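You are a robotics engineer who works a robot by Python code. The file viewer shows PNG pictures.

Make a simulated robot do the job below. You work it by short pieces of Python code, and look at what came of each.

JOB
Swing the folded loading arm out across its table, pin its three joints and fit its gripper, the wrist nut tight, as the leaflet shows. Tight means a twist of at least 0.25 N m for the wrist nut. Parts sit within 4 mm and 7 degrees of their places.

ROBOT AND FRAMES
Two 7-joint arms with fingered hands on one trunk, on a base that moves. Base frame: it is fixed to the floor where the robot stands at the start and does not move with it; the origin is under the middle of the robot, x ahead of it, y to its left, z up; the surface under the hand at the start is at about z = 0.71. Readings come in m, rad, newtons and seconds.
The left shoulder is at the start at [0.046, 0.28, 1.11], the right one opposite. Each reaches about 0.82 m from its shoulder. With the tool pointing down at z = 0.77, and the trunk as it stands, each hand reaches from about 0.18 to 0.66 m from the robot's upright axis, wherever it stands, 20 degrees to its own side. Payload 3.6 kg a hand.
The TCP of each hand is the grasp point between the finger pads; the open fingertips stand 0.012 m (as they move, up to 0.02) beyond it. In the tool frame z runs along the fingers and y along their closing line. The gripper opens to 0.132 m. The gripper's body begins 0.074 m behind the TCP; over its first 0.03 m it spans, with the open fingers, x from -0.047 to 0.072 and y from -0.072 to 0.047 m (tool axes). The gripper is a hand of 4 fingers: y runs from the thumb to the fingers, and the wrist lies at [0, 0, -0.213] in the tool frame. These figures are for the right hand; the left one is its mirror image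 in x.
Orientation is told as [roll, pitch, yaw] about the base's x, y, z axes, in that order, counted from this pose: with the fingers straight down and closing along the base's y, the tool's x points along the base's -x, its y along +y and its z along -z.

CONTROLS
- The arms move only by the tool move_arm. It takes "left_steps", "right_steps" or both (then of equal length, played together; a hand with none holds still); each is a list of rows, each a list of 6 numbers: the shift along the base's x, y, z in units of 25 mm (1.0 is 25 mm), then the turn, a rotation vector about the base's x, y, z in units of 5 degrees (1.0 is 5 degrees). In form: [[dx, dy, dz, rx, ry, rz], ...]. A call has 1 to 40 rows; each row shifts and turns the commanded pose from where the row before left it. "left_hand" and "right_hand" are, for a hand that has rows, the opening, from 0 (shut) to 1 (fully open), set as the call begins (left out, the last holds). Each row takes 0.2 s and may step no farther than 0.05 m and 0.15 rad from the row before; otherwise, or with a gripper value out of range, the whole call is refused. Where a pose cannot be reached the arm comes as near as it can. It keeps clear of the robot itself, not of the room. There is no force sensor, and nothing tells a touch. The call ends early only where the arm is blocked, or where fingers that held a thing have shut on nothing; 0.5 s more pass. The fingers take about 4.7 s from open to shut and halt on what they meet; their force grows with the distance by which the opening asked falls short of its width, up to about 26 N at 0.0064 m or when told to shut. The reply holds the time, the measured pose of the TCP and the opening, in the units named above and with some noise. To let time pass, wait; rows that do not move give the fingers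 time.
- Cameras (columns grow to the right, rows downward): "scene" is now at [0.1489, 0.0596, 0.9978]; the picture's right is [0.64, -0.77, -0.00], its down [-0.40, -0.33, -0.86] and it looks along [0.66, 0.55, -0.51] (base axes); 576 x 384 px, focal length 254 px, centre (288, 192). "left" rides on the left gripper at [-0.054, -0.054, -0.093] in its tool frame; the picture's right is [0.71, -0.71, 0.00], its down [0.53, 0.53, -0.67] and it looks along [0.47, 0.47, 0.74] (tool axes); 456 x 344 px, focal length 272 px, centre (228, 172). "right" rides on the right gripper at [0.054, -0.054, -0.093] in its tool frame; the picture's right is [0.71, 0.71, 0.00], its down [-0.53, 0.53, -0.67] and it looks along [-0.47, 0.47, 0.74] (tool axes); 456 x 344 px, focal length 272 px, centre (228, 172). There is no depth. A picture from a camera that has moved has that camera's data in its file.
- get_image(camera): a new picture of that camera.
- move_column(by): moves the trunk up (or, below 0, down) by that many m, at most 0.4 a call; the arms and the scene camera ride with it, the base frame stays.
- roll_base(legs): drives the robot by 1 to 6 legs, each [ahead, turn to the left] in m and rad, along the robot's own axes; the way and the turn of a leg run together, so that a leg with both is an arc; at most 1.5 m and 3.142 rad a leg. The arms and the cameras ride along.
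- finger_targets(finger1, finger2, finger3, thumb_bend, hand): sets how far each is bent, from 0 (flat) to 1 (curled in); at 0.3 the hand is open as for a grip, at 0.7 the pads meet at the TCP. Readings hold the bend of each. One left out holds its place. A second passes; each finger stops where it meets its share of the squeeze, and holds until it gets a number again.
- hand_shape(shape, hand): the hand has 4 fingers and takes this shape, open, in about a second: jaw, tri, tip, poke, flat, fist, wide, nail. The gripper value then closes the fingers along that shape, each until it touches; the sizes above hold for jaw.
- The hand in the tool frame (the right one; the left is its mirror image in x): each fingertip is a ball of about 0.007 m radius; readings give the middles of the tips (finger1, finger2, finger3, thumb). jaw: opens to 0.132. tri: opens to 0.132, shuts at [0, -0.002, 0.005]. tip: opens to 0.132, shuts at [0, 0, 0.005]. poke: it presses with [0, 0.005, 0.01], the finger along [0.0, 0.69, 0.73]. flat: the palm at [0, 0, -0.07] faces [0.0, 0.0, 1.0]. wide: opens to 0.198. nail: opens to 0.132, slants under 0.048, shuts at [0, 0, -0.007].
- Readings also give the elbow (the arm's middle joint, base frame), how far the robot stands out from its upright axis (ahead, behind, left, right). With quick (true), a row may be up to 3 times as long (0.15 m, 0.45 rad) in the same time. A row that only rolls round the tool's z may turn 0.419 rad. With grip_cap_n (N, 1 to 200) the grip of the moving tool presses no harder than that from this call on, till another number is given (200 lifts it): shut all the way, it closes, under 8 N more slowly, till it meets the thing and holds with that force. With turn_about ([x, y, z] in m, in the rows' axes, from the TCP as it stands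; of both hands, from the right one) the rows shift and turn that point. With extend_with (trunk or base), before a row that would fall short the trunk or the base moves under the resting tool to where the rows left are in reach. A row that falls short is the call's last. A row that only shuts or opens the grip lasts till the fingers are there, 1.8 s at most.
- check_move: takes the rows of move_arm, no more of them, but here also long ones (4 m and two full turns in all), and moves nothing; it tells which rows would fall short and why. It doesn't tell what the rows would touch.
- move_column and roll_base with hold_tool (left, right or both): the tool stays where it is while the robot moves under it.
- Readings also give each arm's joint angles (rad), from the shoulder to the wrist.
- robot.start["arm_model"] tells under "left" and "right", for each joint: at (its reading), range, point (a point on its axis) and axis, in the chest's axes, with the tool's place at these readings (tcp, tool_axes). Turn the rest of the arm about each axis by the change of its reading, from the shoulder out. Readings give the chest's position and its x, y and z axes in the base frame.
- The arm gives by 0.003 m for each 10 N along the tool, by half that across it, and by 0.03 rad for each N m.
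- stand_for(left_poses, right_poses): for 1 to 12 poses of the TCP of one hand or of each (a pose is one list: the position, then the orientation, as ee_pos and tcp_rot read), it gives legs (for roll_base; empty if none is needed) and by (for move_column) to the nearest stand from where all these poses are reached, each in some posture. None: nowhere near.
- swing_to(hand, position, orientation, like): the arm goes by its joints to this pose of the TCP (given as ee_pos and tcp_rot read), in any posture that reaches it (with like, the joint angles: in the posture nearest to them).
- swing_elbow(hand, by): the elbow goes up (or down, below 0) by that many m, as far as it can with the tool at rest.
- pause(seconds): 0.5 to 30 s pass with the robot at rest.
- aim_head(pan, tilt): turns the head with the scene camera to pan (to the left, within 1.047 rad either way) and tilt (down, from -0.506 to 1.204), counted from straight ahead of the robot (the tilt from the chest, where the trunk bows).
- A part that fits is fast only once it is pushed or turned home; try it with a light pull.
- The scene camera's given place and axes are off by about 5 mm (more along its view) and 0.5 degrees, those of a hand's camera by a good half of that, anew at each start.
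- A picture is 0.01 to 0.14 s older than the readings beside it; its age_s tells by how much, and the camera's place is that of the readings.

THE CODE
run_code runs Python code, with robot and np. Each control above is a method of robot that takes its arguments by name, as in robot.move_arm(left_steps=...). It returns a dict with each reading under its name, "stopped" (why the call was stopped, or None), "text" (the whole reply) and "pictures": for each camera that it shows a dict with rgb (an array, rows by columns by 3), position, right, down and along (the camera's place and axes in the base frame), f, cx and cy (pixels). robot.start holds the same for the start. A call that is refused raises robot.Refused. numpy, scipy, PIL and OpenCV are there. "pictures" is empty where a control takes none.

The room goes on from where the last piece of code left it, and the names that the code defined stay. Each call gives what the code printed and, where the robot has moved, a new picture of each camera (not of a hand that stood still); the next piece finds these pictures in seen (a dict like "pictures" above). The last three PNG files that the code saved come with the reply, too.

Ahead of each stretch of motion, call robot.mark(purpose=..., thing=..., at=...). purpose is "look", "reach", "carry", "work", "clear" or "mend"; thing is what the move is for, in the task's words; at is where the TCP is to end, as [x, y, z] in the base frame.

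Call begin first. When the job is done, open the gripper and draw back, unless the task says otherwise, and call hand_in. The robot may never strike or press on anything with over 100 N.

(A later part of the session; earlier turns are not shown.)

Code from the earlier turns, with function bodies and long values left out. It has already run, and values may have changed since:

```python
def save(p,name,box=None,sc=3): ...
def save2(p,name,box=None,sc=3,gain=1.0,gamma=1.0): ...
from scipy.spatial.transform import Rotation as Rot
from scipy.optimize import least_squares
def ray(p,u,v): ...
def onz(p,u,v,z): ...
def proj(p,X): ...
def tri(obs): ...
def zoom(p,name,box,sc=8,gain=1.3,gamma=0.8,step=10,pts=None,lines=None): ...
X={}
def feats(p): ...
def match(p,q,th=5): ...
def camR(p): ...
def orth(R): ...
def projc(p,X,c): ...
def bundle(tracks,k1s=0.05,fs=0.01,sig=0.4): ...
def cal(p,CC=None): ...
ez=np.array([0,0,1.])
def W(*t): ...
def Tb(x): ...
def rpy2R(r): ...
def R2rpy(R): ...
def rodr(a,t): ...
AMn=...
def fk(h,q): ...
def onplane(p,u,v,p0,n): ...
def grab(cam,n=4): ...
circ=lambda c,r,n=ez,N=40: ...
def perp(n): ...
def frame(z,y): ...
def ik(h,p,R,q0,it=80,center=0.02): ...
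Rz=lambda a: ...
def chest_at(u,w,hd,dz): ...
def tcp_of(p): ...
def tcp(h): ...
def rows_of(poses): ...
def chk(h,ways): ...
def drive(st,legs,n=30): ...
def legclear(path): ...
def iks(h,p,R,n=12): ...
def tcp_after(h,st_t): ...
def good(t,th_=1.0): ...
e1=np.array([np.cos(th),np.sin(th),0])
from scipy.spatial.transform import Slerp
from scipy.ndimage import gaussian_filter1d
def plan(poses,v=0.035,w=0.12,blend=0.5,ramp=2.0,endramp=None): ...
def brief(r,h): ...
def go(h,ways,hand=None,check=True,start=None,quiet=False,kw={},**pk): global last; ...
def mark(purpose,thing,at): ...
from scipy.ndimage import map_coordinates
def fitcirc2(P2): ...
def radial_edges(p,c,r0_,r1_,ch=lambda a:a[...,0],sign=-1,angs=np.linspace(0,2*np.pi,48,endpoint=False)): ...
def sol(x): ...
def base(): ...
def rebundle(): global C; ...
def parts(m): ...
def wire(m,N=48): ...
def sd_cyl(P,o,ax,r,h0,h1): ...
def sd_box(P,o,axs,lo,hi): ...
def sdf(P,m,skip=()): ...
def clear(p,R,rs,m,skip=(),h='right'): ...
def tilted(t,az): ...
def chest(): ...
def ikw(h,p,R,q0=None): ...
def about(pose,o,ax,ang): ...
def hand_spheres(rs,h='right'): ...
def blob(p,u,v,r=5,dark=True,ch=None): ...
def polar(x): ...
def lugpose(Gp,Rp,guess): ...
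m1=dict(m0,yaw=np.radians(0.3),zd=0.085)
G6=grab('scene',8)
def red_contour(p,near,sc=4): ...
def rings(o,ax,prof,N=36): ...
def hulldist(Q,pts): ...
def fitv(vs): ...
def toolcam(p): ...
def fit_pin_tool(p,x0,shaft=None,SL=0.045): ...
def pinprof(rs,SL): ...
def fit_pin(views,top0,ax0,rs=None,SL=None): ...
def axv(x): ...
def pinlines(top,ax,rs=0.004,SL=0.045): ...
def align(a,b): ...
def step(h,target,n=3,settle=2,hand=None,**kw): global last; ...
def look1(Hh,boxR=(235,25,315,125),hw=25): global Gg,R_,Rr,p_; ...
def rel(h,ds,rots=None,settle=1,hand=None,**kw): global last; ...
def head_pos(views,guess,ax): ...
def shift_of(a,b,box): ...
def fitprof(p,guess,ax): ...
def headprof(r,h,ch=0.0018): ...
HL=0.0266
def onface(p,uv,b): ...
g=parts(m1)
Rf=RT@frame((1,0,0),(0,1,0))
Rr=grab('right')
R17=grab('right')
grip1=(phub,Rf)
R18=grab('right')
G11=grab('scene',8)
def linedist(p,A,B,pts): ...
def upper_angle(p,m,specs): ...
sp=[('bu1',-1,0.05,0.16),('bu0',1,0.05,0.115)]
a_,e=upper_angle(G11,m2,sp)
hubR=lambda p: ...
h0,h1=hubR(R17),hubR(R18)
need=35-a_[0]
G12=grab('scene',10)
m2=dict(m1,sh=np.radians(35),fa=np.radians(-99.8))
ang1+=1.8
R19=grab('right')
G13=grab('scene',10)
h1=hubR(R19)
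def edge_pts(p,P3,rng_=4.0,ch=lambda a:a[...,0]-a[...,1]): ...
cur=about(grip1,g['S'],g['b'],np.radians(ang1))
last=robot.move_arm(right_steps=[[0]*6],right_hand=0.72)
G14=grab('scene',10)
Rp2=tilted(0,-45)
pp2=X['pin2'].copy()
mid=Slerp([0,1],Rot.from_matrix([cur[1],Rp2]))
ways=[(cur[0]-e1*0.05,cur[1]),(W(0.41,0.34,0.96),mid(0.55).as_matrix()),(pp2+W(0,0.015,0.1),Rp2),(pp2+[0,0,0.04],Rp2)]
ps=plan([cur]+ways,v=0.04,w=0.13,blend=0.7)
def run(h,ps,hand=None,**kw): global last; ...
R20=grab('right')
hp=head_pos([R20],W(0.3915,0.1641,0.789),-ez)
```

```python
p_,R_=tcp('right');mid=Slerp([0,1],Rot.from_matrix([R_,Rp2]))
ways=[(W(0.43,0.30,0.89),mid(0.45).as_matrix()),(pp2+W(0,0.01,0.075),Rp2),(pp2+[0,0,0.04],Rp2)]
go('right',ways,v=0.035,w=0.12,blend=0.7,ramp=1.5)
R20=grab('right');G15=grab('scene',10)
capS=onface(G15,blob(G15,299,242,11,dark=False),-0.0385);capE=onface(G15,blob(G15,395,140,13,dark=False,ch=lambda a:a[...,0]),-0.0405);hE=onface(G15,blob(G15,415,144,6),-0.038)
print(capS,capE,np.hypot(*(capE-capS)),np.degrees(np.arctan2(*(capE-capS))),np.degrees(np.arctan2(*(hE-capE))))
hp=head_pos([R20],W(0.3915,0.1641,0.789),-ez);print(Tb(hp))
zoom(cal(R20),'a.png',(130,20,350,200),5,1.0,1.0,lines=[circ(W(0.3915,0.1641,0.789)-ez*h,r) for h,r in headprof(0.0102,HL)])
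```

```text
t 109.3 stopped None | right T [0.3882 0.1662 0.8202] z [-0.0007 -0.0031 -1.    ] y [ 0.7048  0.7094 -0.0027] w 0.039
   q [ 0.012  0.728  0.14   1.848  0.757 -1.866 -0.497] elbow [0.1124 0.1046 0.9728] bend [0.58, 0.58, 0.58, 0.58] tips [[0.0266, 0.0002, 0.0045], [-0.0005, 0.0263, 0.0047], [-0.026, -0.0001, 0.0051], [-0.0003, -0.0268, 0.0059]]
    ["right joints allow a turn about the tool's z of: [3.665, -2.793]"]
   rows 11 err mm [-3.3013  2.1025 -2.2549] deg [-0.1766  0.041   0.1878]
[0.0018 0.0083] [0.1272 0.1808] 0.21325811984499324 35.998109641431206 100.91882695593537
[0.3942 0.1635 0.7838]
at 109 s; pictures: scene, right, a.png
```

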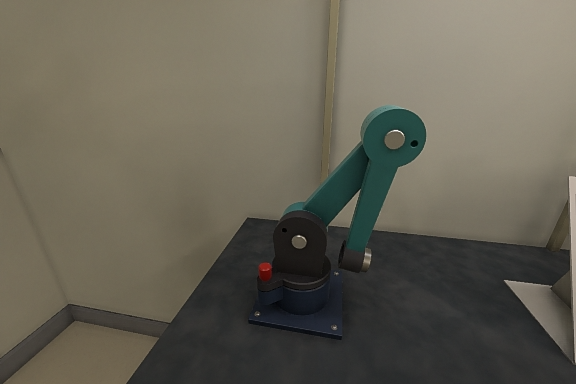

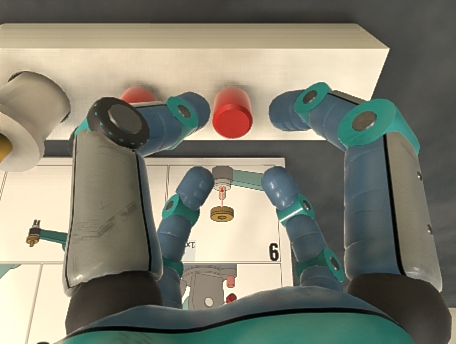

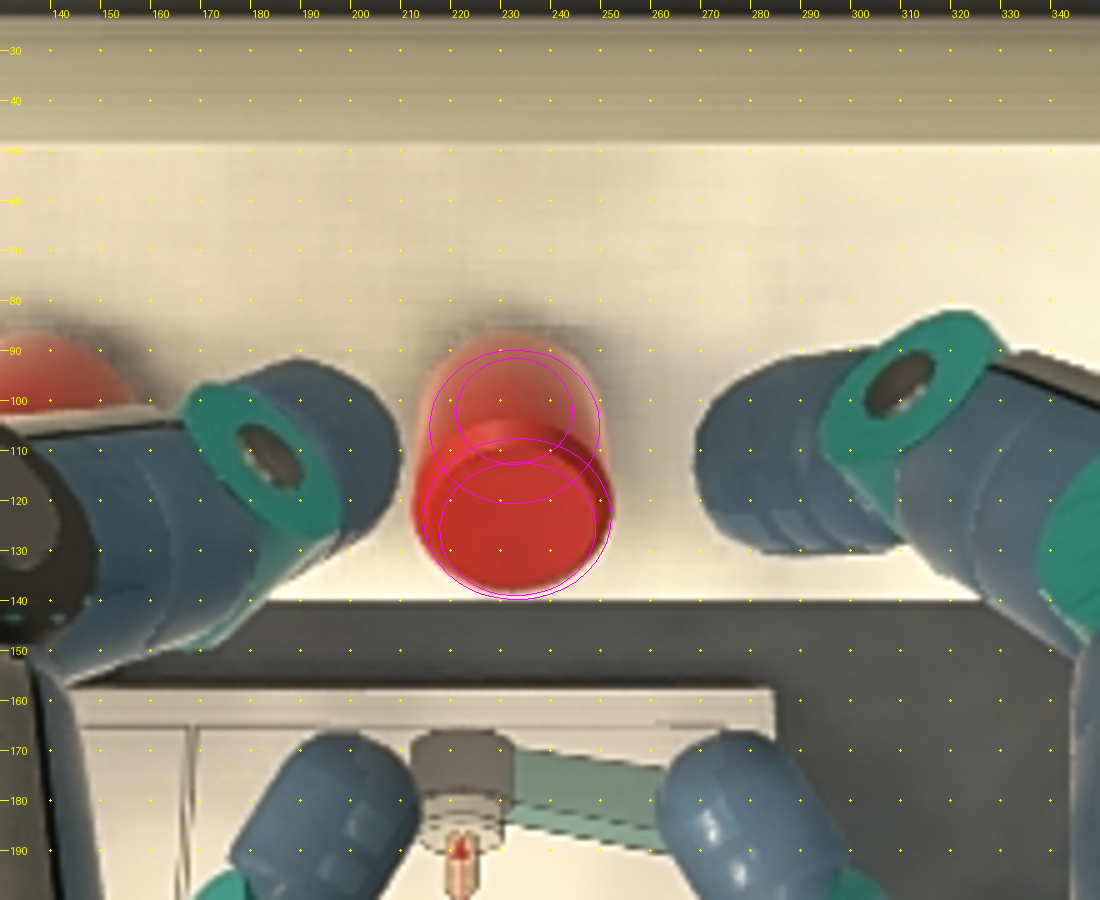

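```python
q=onz(cal(R20),232.5,123.6,0.789);print(Tb(q))
pp2=np.array([q[0],q[1],0.7825])
step('right',(pp2,Rp2),n=4,settle=0)
R21=grab('right')
last=robot.move_arm(right_steps=[[0]*6],right_hand=0.0,grip_cap_n=20);brief(last,'right')
R22=grab('right')
assert 0.010<last['right_gripper_width']<0.023
holeS=g['S']+g['b']*m1['bc0']+g['a']*(-0.0262)+ez*0.0184
mark('carry','pin for the shoulder',holeS-e1*0.022)
p_,R_=tcp('right')
go('right',[(p_+[0,0,0.065],R_)],v=0.015,ramp=2,endramp=1)
R23=grab('right')
zoom(R21,'a.png',(170,40,310,220),5,1.0,1.0);zoom(R23,'b.png',(170,40,310,220),5,1.0,1.0)
```

```text
[0.3898 0.1635 0.789 ]
t 110.6 stopped None | right T [0.3926 0.1657 0.7838] z [ 0.001  -0.0012 -1.    ] y [ 0.7109  0.7033 -0.0001] w 0.039
   q [ 0.003  0.745  0.056  1.754  0.756 -1.731 -0.494] elbow [0.1119 0.1032 0.9746] bend [0.58, 0.58, 0.58, 0.58] tips [[0.0266, 0.0002, 0.0045], [-0.0005, 0.0263, 0.0047], [-0.026, -0.0001, 0.0051], [-0.0003, -0.0268, 0.0059]]
    ["right joints allow a turn about the tool's z of: [5.061, -2.793]"]
   asked mm [  1.5318  -2.7133 -37.7451] err mm [2.8276 2.2002 1.2805] deg [-0.069  -0.0597 -0.3042]
t 112.3 stopped None | right T [0.3926 0.1649 0.7839] z [-0.0011 -0.0015 -1.    ] y [ 0.71    0.7042 -0.0018] w 0.0153
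   q [ 0.003  0.745  0.058  1.754  0.756 -1.731 -0.494] elbow [0.1114 0.1026 0.9764] bend [0.64, 0.65, 0.66, 0.66] tips [[0.0161, 0.0001, 0.0056], [-0.0008, 0.0149, 0.0054], [-0.015, 0.0004, 0.005], [-0.0001, -0.0136, 0.0052]]
    ["right joints allow a turn about the tool's z of: [5.061, -2.793]"]
t 114.0 stopped None | right T [0.3923 0.1662 0.851 ] z [ 0.0016 -0.0019 -1.    ] y [ 0.7107  0.7035 -0.0002] w 0.0153
   q [ 0.021  0.97   0.012  1.881  0.995 -1.759 -0.319] elbow [0.1262 0.0619 1.0295] bend [0.64, 0.65, 0.66, 0.66] tips [[0.0161, 0.0001, 0.0056], [-0.0005, 0.0146, 0.0054], [-0.0142, 0.0001, 0.0038], [-0.0001, -0.0136, 0.0052]]
    ["right joints allow a turn about the tool's z of: [3.491, -2.793]"]
   rows 6 err mm [-0.3606  1.2569  2.1095] deg [-0.0248 -0.1558 -0.0536]
at 114 s; pictures: scene, right, a.png, b.png
```

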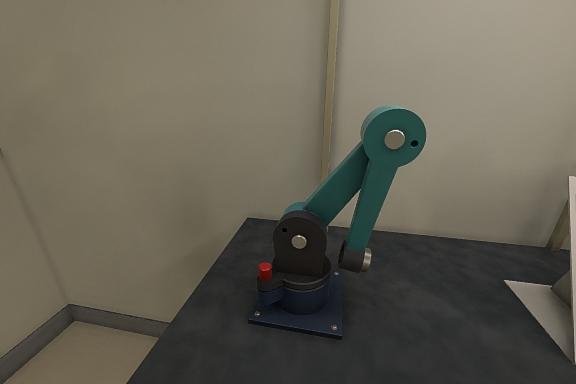

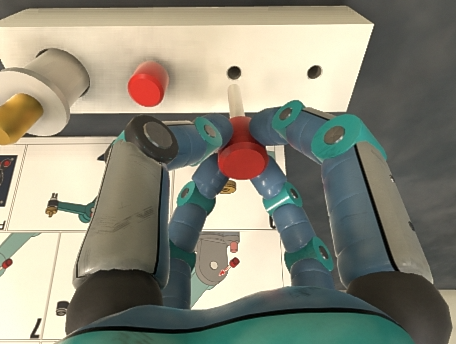

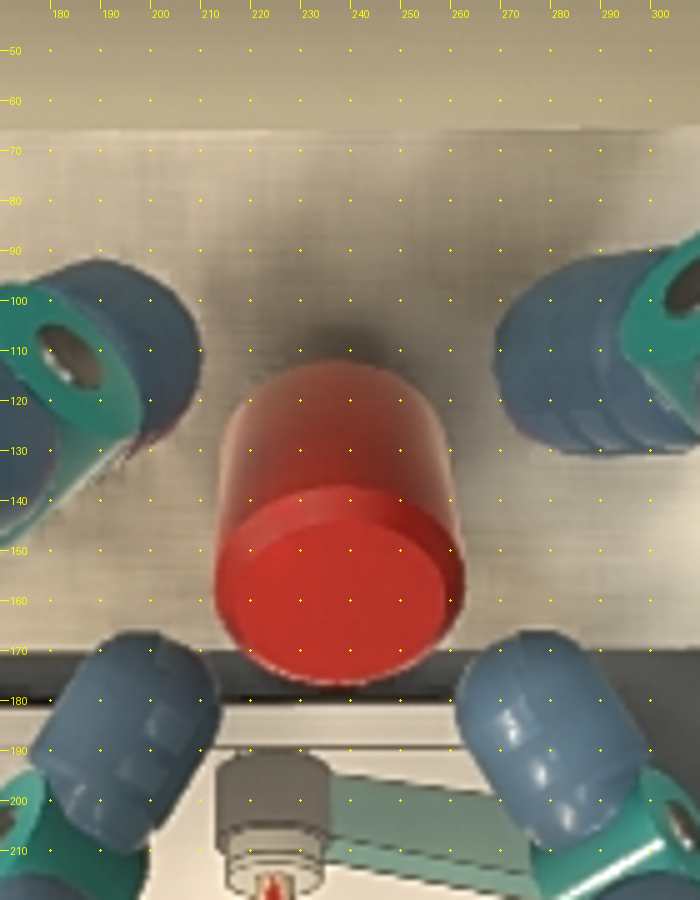

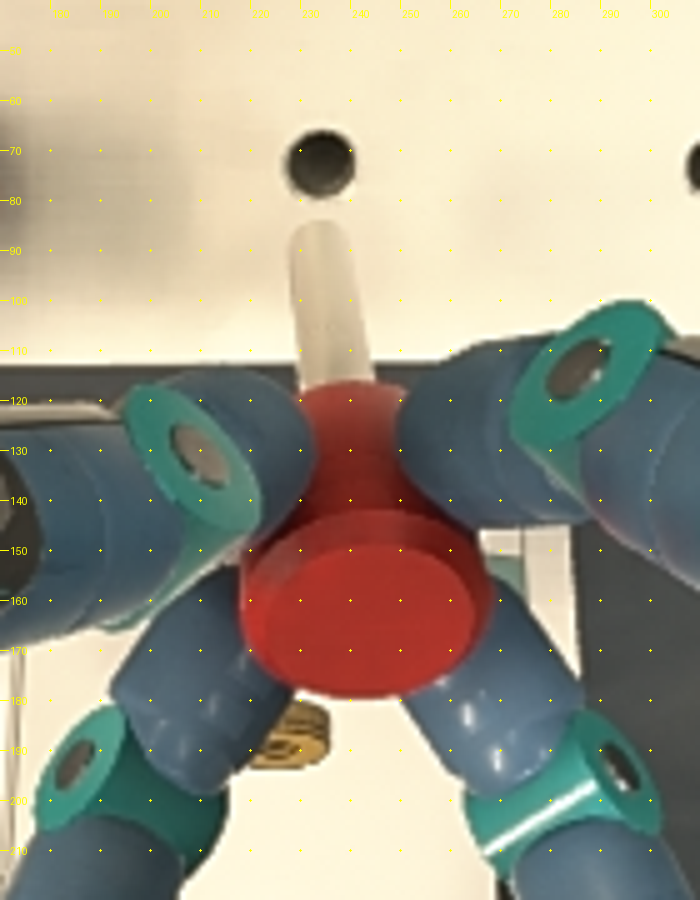

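```python
def wristd(h,ps):
    pc,Rc=chest();sh=Rc@AMn[h]['pt'][1]+pc
    d=[np.linalg.norm(p-R[:,2]*0.213-sh) for p,R in ps];return round(min(d),3),round(max(d),3)
tc=toolcam(R23);o,d=ray(tc,234,88.6);tip_t=o+d*(0.0655-o[2])/d[2];o,d=ray(tc,242.8,164.8);top_t=o+d*(-0.005-o[2])/d[2];print(tip_t,top_t)
pre=(holeS-e1*0.02-Rf@tip_t,Rf)
ways=[(W(0.39,0.36,0.862),tilted(15,-25)),(W(0.38,0.58,0.875),tilted(65,0)),(pre[0]-e1*0.015,Rf),pre]
ps=plan([tcp('right')]+ways,v=0.035,blend=0.7,ramp=1.5,endramp=3)
print(wristd('right',ps),min(clear(p,R,(0.015,)*4,m2)[0] for p,R in ps),min(min(v[0] for v in sdf((p+R@tip_t)[None],m2).values()) for p,R in ps))
run('right',ps)
def look2(Hh,boxR=(195,35,285,190),hw=25):
    global Rr,Gg,p_,R_
    Rr=grab('right',8);Gg=grab('scene',10);p_,R_=tcp('right')
    u,v=proj(cal(Gg),Hh)[0];print('tip-hole mm (model)',Tb(p_+R_@tip_t-Hh)*1000)
    zoom(cal(Rr),'a.png',boxR,8,1.6,0.8,pts=[Hh,p_+R_@tip_t])
    zoom(cal(Gg),'b.png',(int(u)-hw-15,int(v)-hw+10,int(u)+hw,int(v)+2*hw+5),13,2,0.7,pts=[Hh,p_+R_@tip_t,p_+R_@top_t])
look2(holeS)
```

```text
[ 0.0007 -0.0024  0.0655] [ 0.0013  0.0005 -0.005 ]
(np.float64(0.314), np.float64(0.52)) (0.0676, 'table', 10) 0.019999725844948496
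t 118.5 stopped None | right T [0.4088 0.6857 0.8859] z [ 1.     -0.0024 -0.0016] y [ 0.0024  1.     -0.0001] w 0.0145
   q [ 0.675 -0.045 -1.412  1.293 -0.92  -1.695  0.157] elbow [0.2146 0.4053 0.9575] bend [0.65, 0.65, 0.66, 0.66] tips [[0.0161, 0.0001, 0.0056], [-0.0005, 0.0146, 0.0054], [-0.0145, 0.0003, 0.005], [0.0004, -0.0128, 0.005]]
    ["right joints allow a turn about the tool's z of: [1.047, -3.665]"]
   rows 20 err mm [-0.8952 -2.5944 -1.6242] deg [-0.0048  0.0899 -0.1365]
tip-hole mm (model) [-20.9021  -2.7505  -1.7267]
at 118 s; pictures: scene, right, a.png, b.png
```

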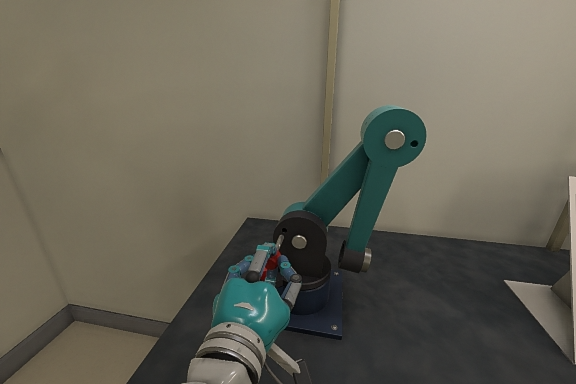

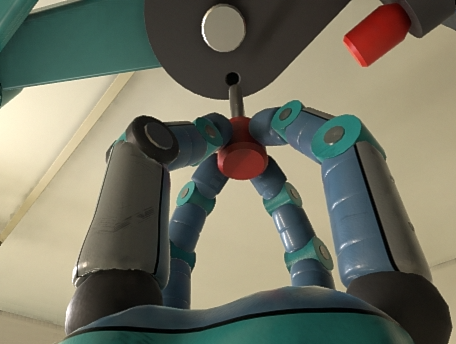

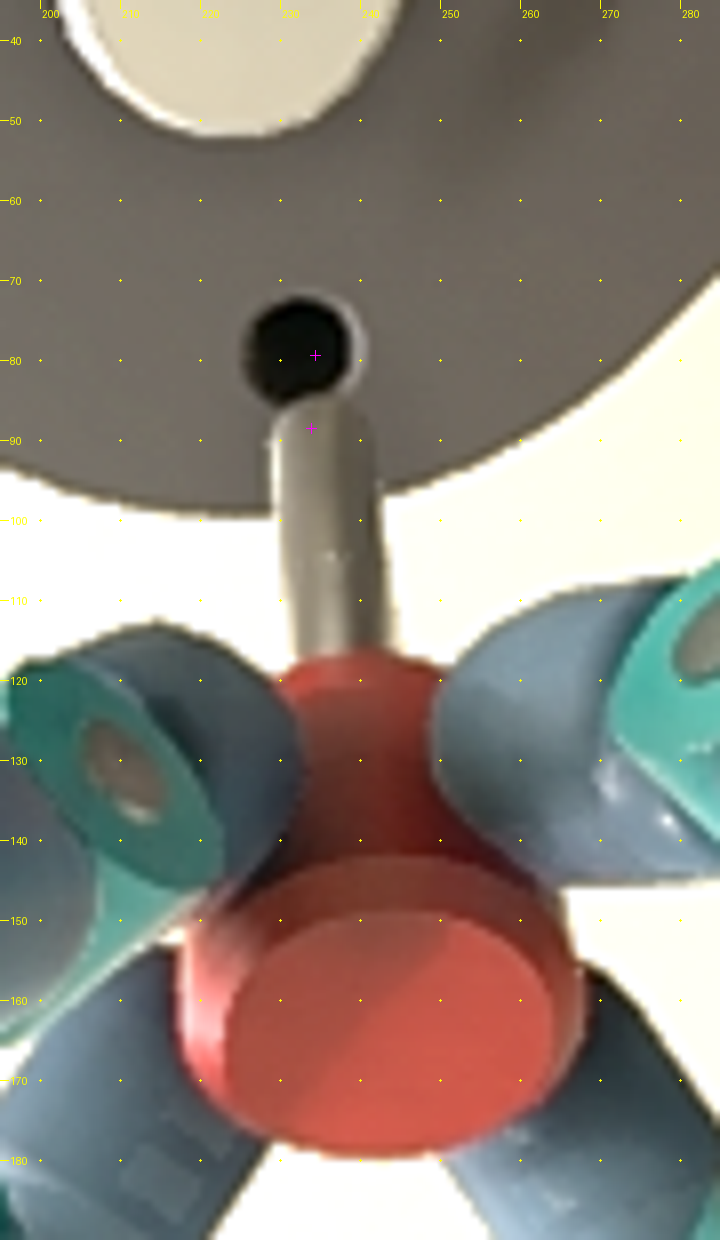

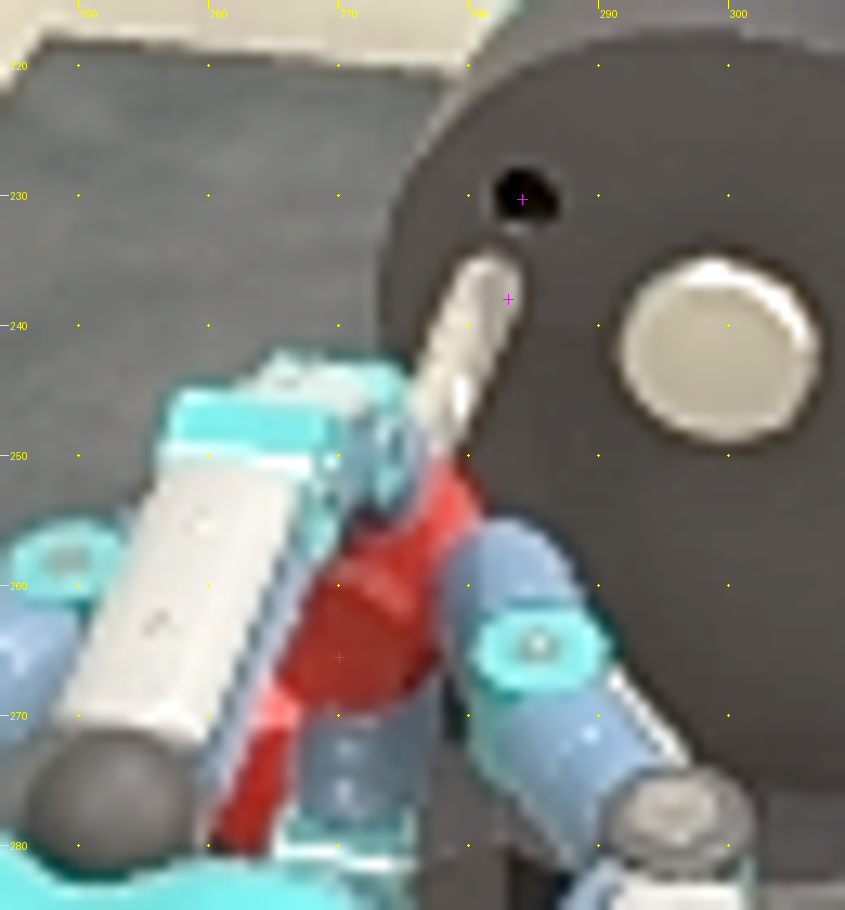

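```python
zoom(Rr,'c.png',(335,0,456,80),8,1.6,0.8)
def st2(a,b):
    x,e=tri([(cal(Rr),*a[:2]),(cal(Gg),*b[:2])]);o,d=ray(cal(Rr),*a[:2]);print('  res',e);return o+d*((x-o)@d)
Hh=st2((232.8,78.7),blob(Gg,284.4,230,4));Ti=st2((235.5,89.2),(281.7,236.6));Tp=st2((243.5,164.8),(270.7,264.5))
d=Ti-Tp;print(Tb(Hh),Tb(holeS),Tb(Ti-Hh)*1000,np.linalg.norm(d),Tb(d/np.linalg.norm(d)))
tip_t=(Ti-p_)@R_;top_t=(Tp-p_)@R_;print(tip_t,top_t)
axS=g['b']
Ri=align(d/np.linalg.norm(d),axS)@R_
assert np.degrees(Rot.from_matrix(Ri@R_.T).magnitude())<4
step('right',(Hh-axS*0.004-Ri@tip_t,Ri),n=3,settle=1)
look2(Hh,(205,60,270,135))
```

```text
res [array([0.4, 0.3]), array([ 0.2, -0. ])]
  res [array([0.6, 0.6]), array([ 0.3, -0.1])]
  res [array([-1.3, -1. ]), array([-0.5,  0.2])]
[0.4955 0.6849 0.8874] [0.4952 0.686  0.8869] [-18.0003   0.4025  -1.5998] 0.07279511340161803 [ 0.9996 -0.0244  0.0107]
[ 0.0001 -0.0003  0.0687] [ 0.001   0.0013 -0.0041]
t 119.8 stopped None | right T [0.4235 0.6853 0.8881] z [ 0.9995  0.0292 -0.0085] y [-0.0292  0.9996 -0.0041] w 0.0143
   q [ 0.689 -0.009 -1.4    1.321 -0.901 -1.651  0.152] elbow [0.2242 0.398  0.9623] bend [0.65, 0.65, 0.66, 0.66] tips [[0.0153, -0.0001, 0.0047], [0.0, 0.0142, 0.0053], [-0.0145, 0.0003, 0.005], [0.0006, -0.0141, 0.0061]]
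    ["right joints allow a turn about the tool's z of: [1.92, -3.665]"]
   asked mm [14.0232 -2.4588  2.3382] err mm [ 0.7004  2.0583 -0.2023] deg [-0.2291 -0.2266  0.1125]
tip-hole mm (model) [-3.2998  2.1691  0.0626]
at 120 s; pictures: scene, right, c.png, a.png, b.png
```

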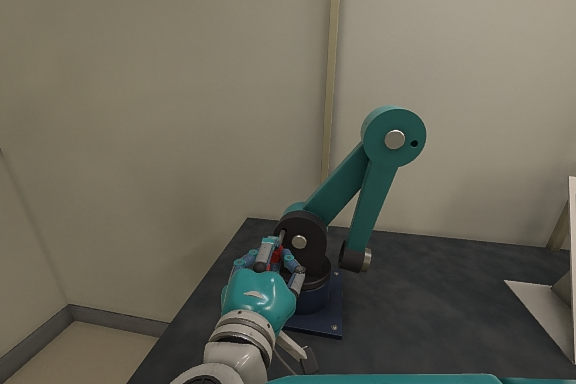

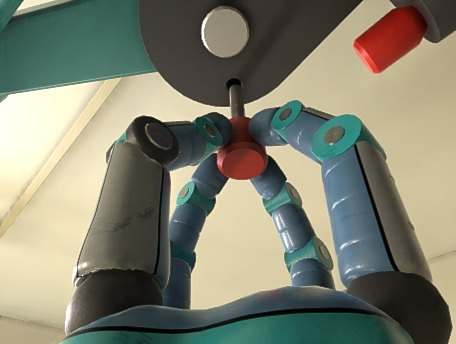

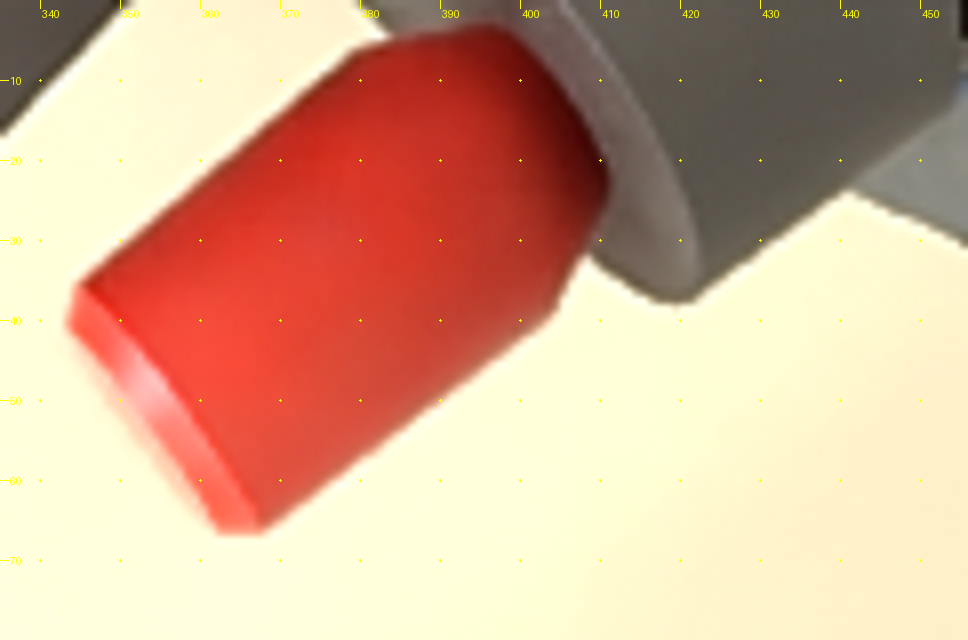

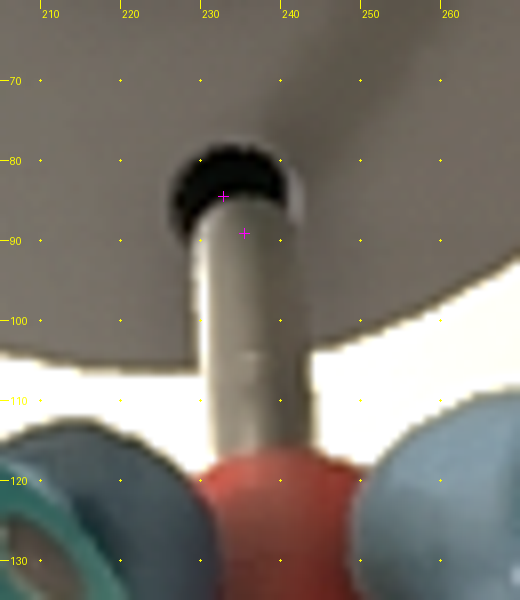

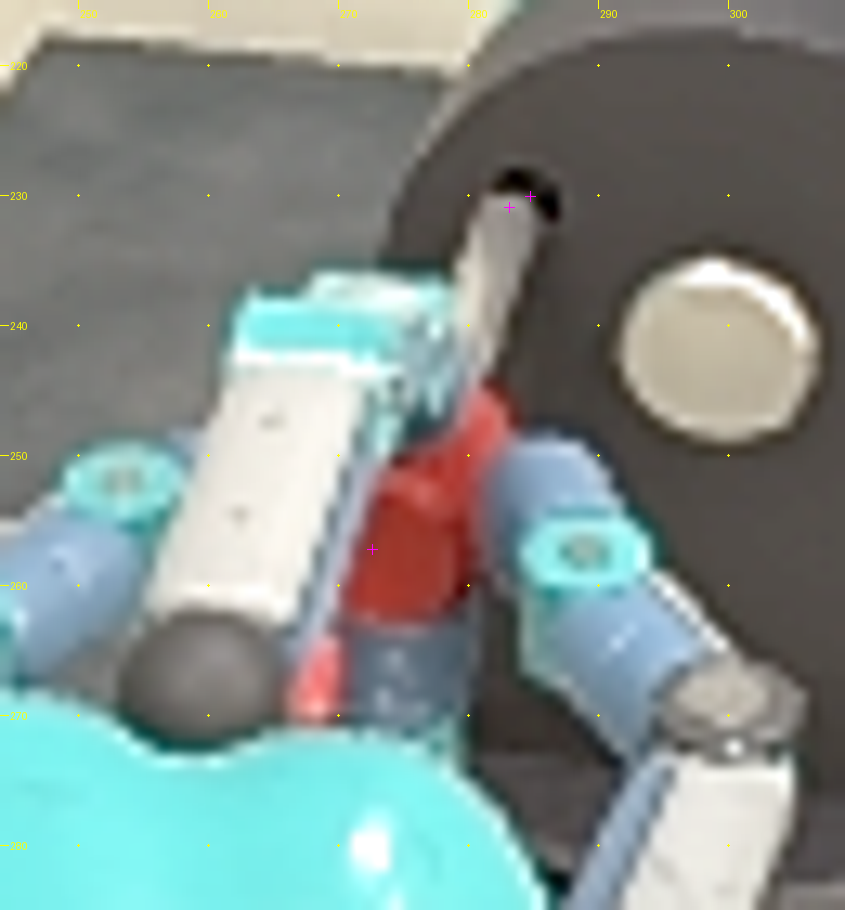

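```python
def reloff(hr,tr,hg,tg,X0):
    A=[];b=[]
    for p,h_,t_,w_ in [(cal(Rr),hr,tr,1.0),(cal(Gg),hg,tg,1.0)]:
        J=np.stack([(proj(p,X0+W(*(np.eye(3)[i]*1e-3)))[0]-proj(p,X0)[0]) for i in range(3)],1)
        A.append(J*w_);b.append((np.array(t_[:2])-np.array(h_[:2]))*w_)
    A=np.vstack(A);b=np.concatenate(b);x=np.linalg.lstsq(A,b,rcond=None)[0];print('tip-hole mm',x,'res px',A@x-b);return x
o=reloff((234.3,85.3),(235.7,89.3),(284.4,230),(283.1,231.8),Hh)
assert np.abs(o[1:]).max()<2.5 and -7<o[0]<-1.5
rel('right',[(0.5,-o[1],-o[2]),(1.5,0,0),(2.5,0,0),(3,0,0),(3,0,0)])
look2(Hh,(205,60,285,190))
```

```text
tip-hole mm [-5.3738  0.6587 -0.3558] res px [ 0.0802  0.0609  0.2695 -0.0504]
t 121.5 stopped None | right T [0.4349 0.6847 0.8891] z [ 0.9996  0.0284 -0.0087] y [-0.0284  0.9996 -0.0018] w 0.0143
   q [ 0.702 -0.002 -1.384  1.302 -0.89  -1.625  0.161] elbow [0.2266 0.3982 0.9615] bend [0.65, 0.65, 0.66, 0.66] tips [[0.0153, -0.0001, 0.0047], [0.0, 0.0142, 0.0053], [-0.0145, 0.0003, 0.005], [0.0006, -0.0141, 0.0061]]
    ["right joints allow a turn about the tool's z of: [2.094, -3.84]"]
   asked [10.5    -0.6587  0.3558] got [11.4445 -0.6154  1.0071]
tip-hole mm (model) [8.1458 1.5029 1.056 ]
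at 121 s; pictures: scene, right, a.png, b.png
```

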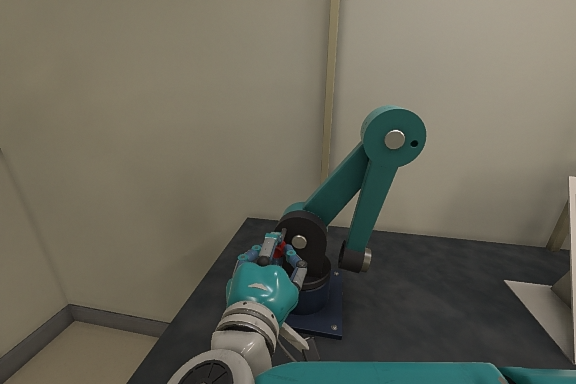

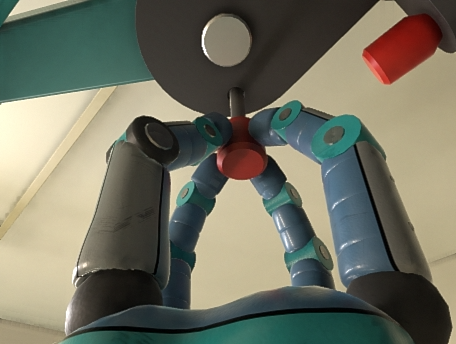

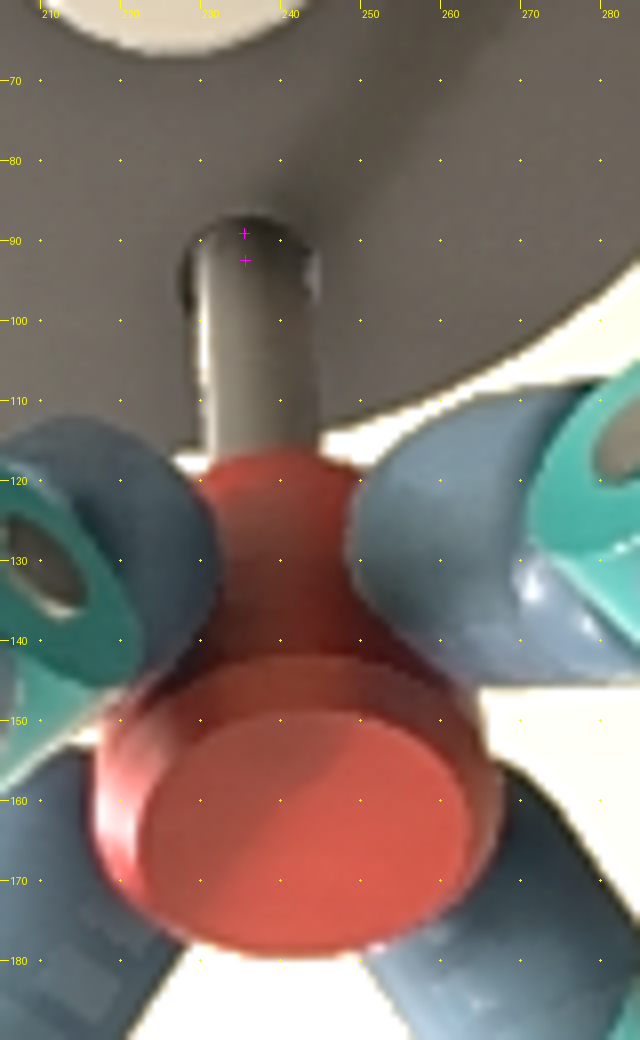

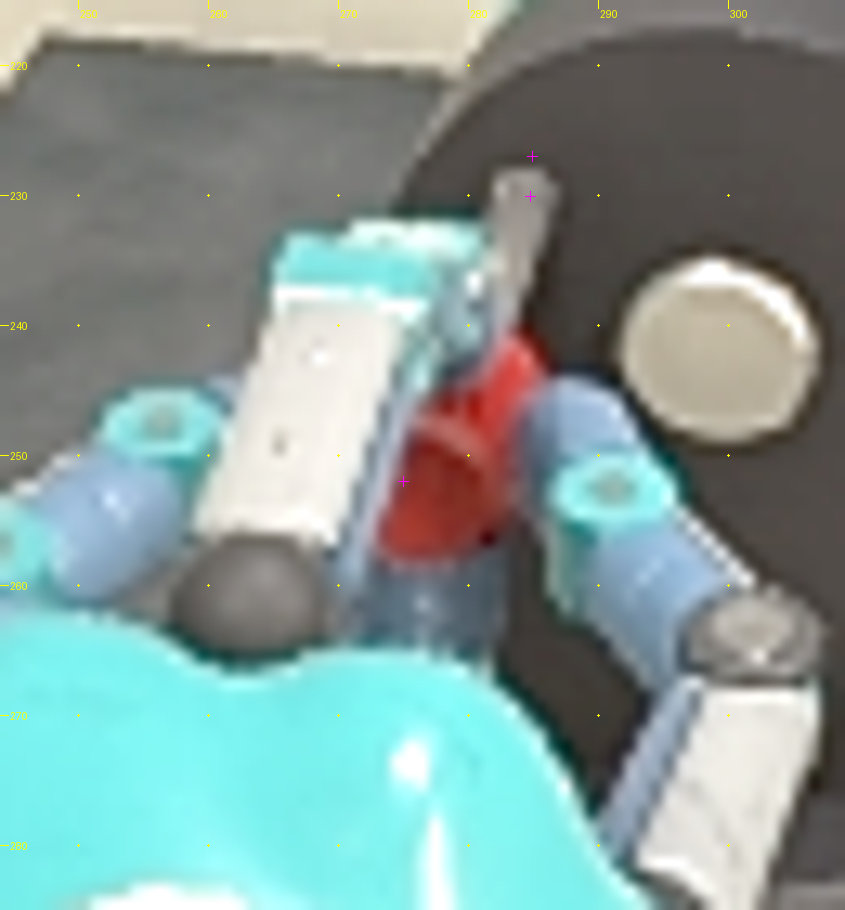

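```python
mark('work','pin for the shoulder',holeS-e1*0.022)
Ra=Rr
rel('right',[(3,0,0),(5,0,0),(5,0,0),(5,0,0),(4,0,0),(3,0,0),(3,0,0)])
look2(Hh,(205,60,285,190))
print('pin in hand',shift_of(Ra,Rr,(218,150,268,184)))
```

```text
t 123.6 stopped None | right T [0.4613 0.6851 0.8891] z [ 0.9995  0.0274 -0.0124] y [-0.0275  0.9996 -0.0026] w 0.0141
   q [ 0.735  0.002 -1.346  1.244 -0.867 -1.562  0.18 ] elbow [0.235  0.3973 0.9683] bend [0.65, 0.65, 0.66, 0.66] tips [[0.0153, -0.0001, 0.0047], [0.0, 0.0142, 0.0053], [-0.0145, 0.0003, 0.005], [0.0002, -0.0133, 0.0061]]
    ["right joints allow a turn about the tool's z of: [2.094, -3.84]"]
   asked [28  0  0] got [26.3947  0.3974  0.011 ]
tip-hole mm (model) [34.5393  1.8316  0.8129]
pin in hand (array([0.125, 0.125]), 0.993)
at 124 s; pictures: scene, right, a.png, b.png
```

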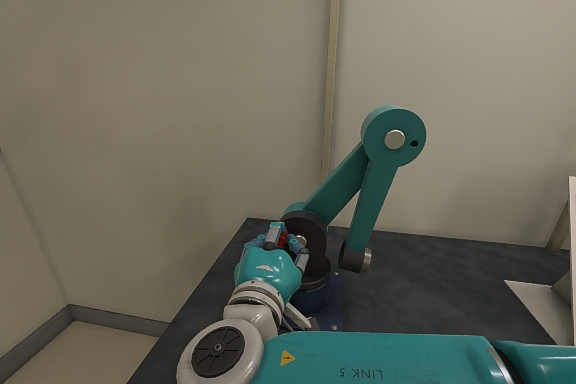

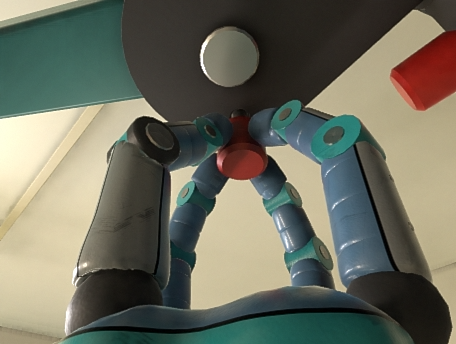

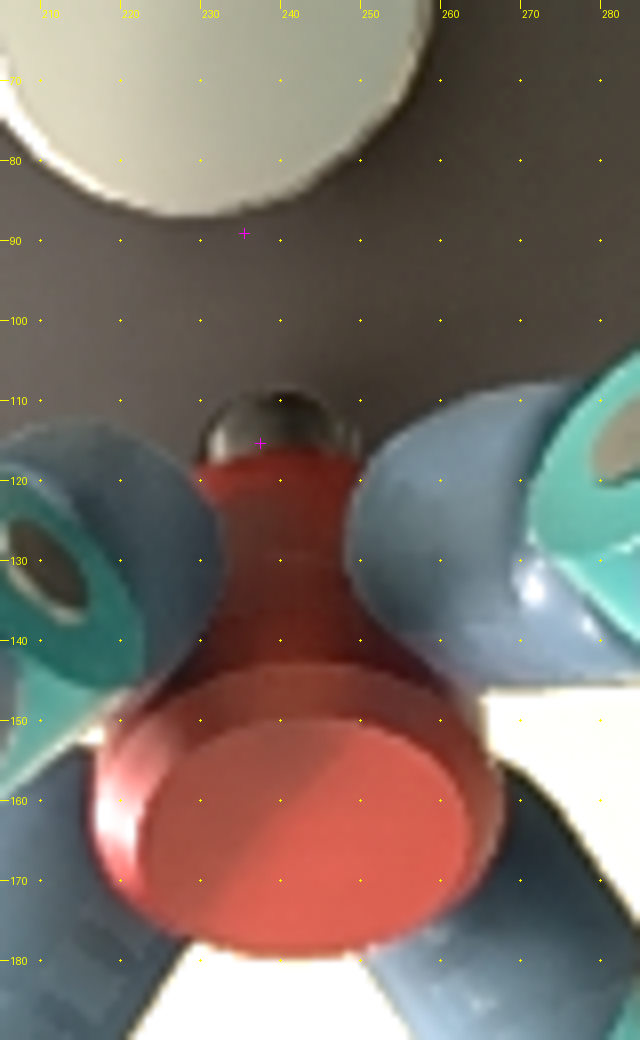

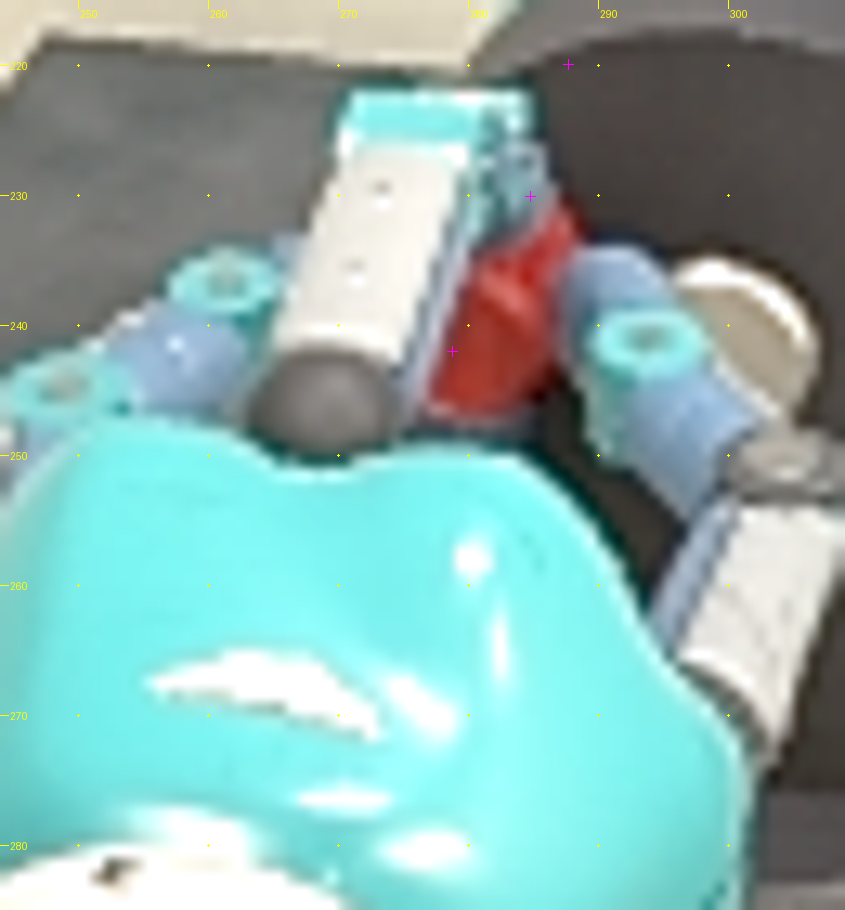

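```python
Rb_=Rr
rel('right',[(3,0,0),(4,0,0),(4,0,0),(3,0,0),(2.5,0,0),(2,0,0)],settle=1)
look2(Hh,(195,25,285,190))
print('pin in hand',shift_of(Ra,Rr,(218,150,268,184)))
def capfit(p,c,r0_,r1_,rad):
    E_=radial_edges(p,c,r0_,r1_);tc=toolcam(p);n=e1@tcp_of(p)[1];Q=np.array([onplane(tc,u,v,np.array([0,0,0.03]),n) for u,v in E_]);B=frame(n,[0,1,0])
    cf,_=fitcirc2((Q@B)[:,:2]);cen=B@np.array([cf[0],cf[1],(Q@B)[0,2]])
    return tc['position']+(cen-tc['position'])*rad/cf[2]
print(capfit(Ra,(227,40),18,33,0.014),capfit(Rb_,(229,57),22,37,0.014),capfit(Rr,(230,65),24,40,0.014))
```

```text
t 125.5 stopped None | right T [0.4728 0.6852 0.8903] z [ 0.9995  0.0299 -0.0123] y [-0.0299  0.9996 -0.0009] w 0.0156
   q [ 0.747  0.002 -1.332  1.208 -0.857 -1.527  0.197] elbow [0.2395 0.4009 0.9734] bend [0.65, 0.65, 0.67, 0.66] tips [[0.0153, -0.0001, 0.0047], [0.0, 0.0142, 0.0053], [-0.0137, -0.0005, 0.0038], [-0.0005, -0.0129, 0.0051]]
    ["right joints allow a turn about the tool's z of: [2.269, -3.84]"]
   asked [18.5  0.   0. ] got [11.4356  0.078   1.1947]
tip-hole mm (model) [45.9708  2.0781  2.0084]
pin in hand (array([0.5  , 1.875]), 0.975)
[ 0.0154 -0.0237  0.0704] [ 0.0181 -0.024   0.0383] [ 0.0171 -0.0239  0.0273]
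at 125 s; pictures: scene, right, a.png, b.png
```

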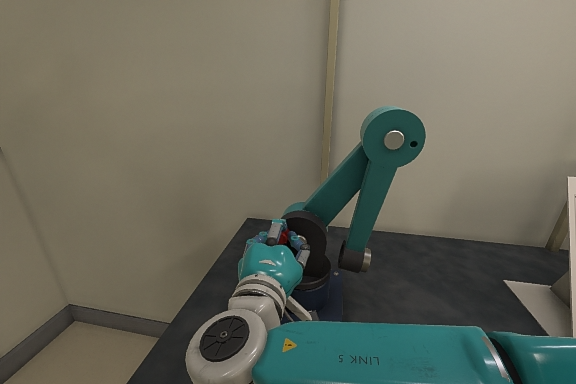

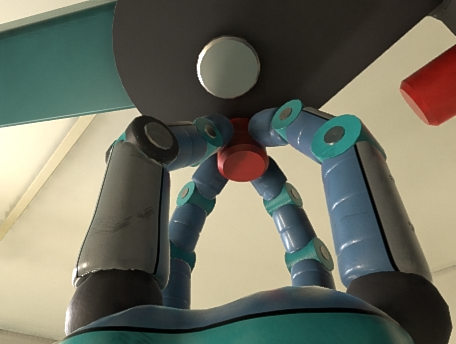

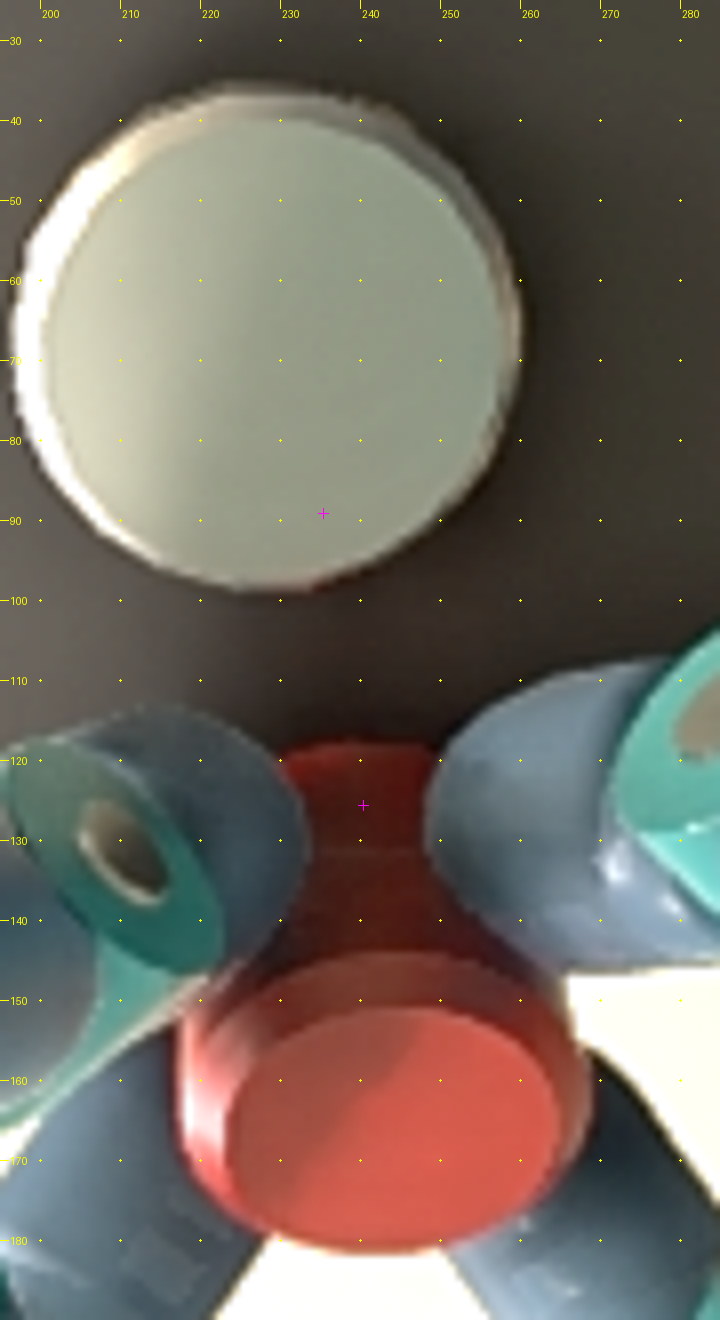

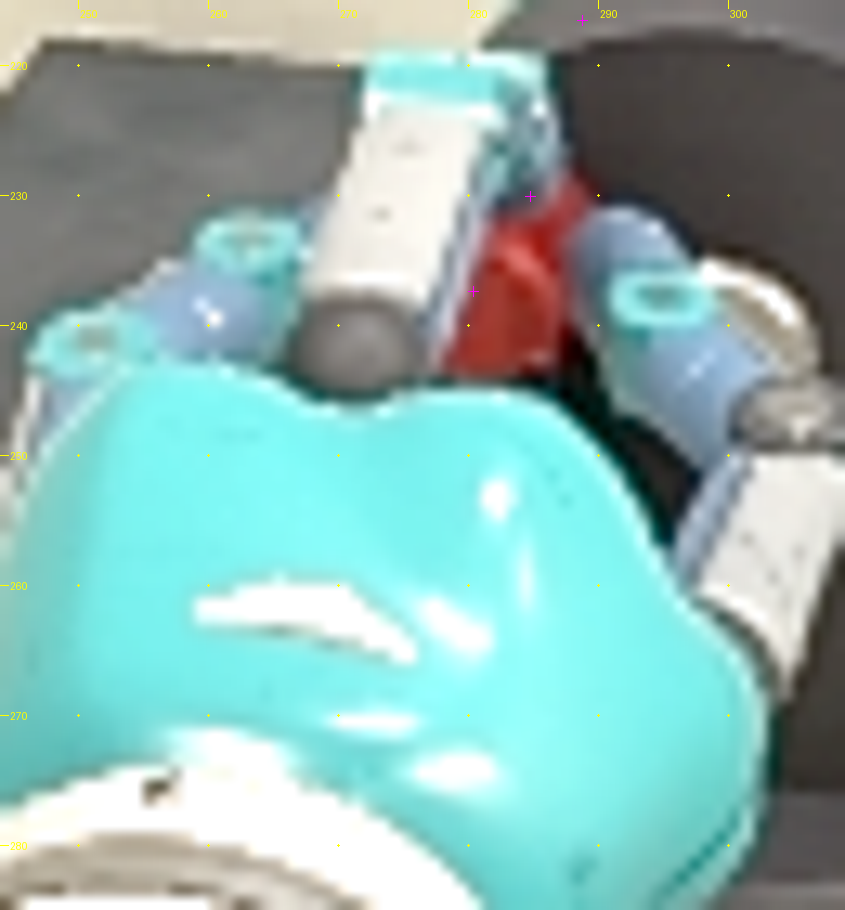

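```python
Rc_=Rr
rel('right',[(-3,0,0),(-4,0,0),(-3,0,0)],settle=1)
look2(Hh,(195,25,285,190))
print('pin',shift_of(Rc_,Rr,(218,150,268,186)),'cap',shift_of(Rc_,Rr,(205,80,255,104)))
print('ref 11.4mm: cap',shift_of(Rc_,Rb_,(205,80,255,104)))
```

```text
t 126.8 stopped None | right T [0.4711 0.6846 0.8893] z [ 0.9996  0.0274 -0.0113] y [-0.0275  0.9996 -0.0038] w 0.015
   q [ 0.742  0.003 -1.333  1.222 -0.864 -1.538  0.188] elbow [0.2364 0.3998 0.9719] bend [0.65, 0.65, 0.66, 0.66] tips [[0.0153, -0.0001, 0.0047], [-0.0002, 0.0159, 0.005], [-0.0141, -0.0002, 0.0048], [-0.0003, -0.0145, 0.0066]]
    ["right joints allow a turn about the tool's z of: [2.269, -3.84]"]
   asked [-10   0   0] got [-1.6817 -0.5988 -0.9544]
tip-hole mm (model) [44.2942  1.3095  1.1292]
pin (array([-0.5  , -1.375]), 0.982) cap (array([ 1.625, -1.75 ]), 0.994)
ref 11.4mm: cap (array([  1.625, -12.125]), 0.958)
at 127 s; pictures: scene, right, a.png, b.png
```

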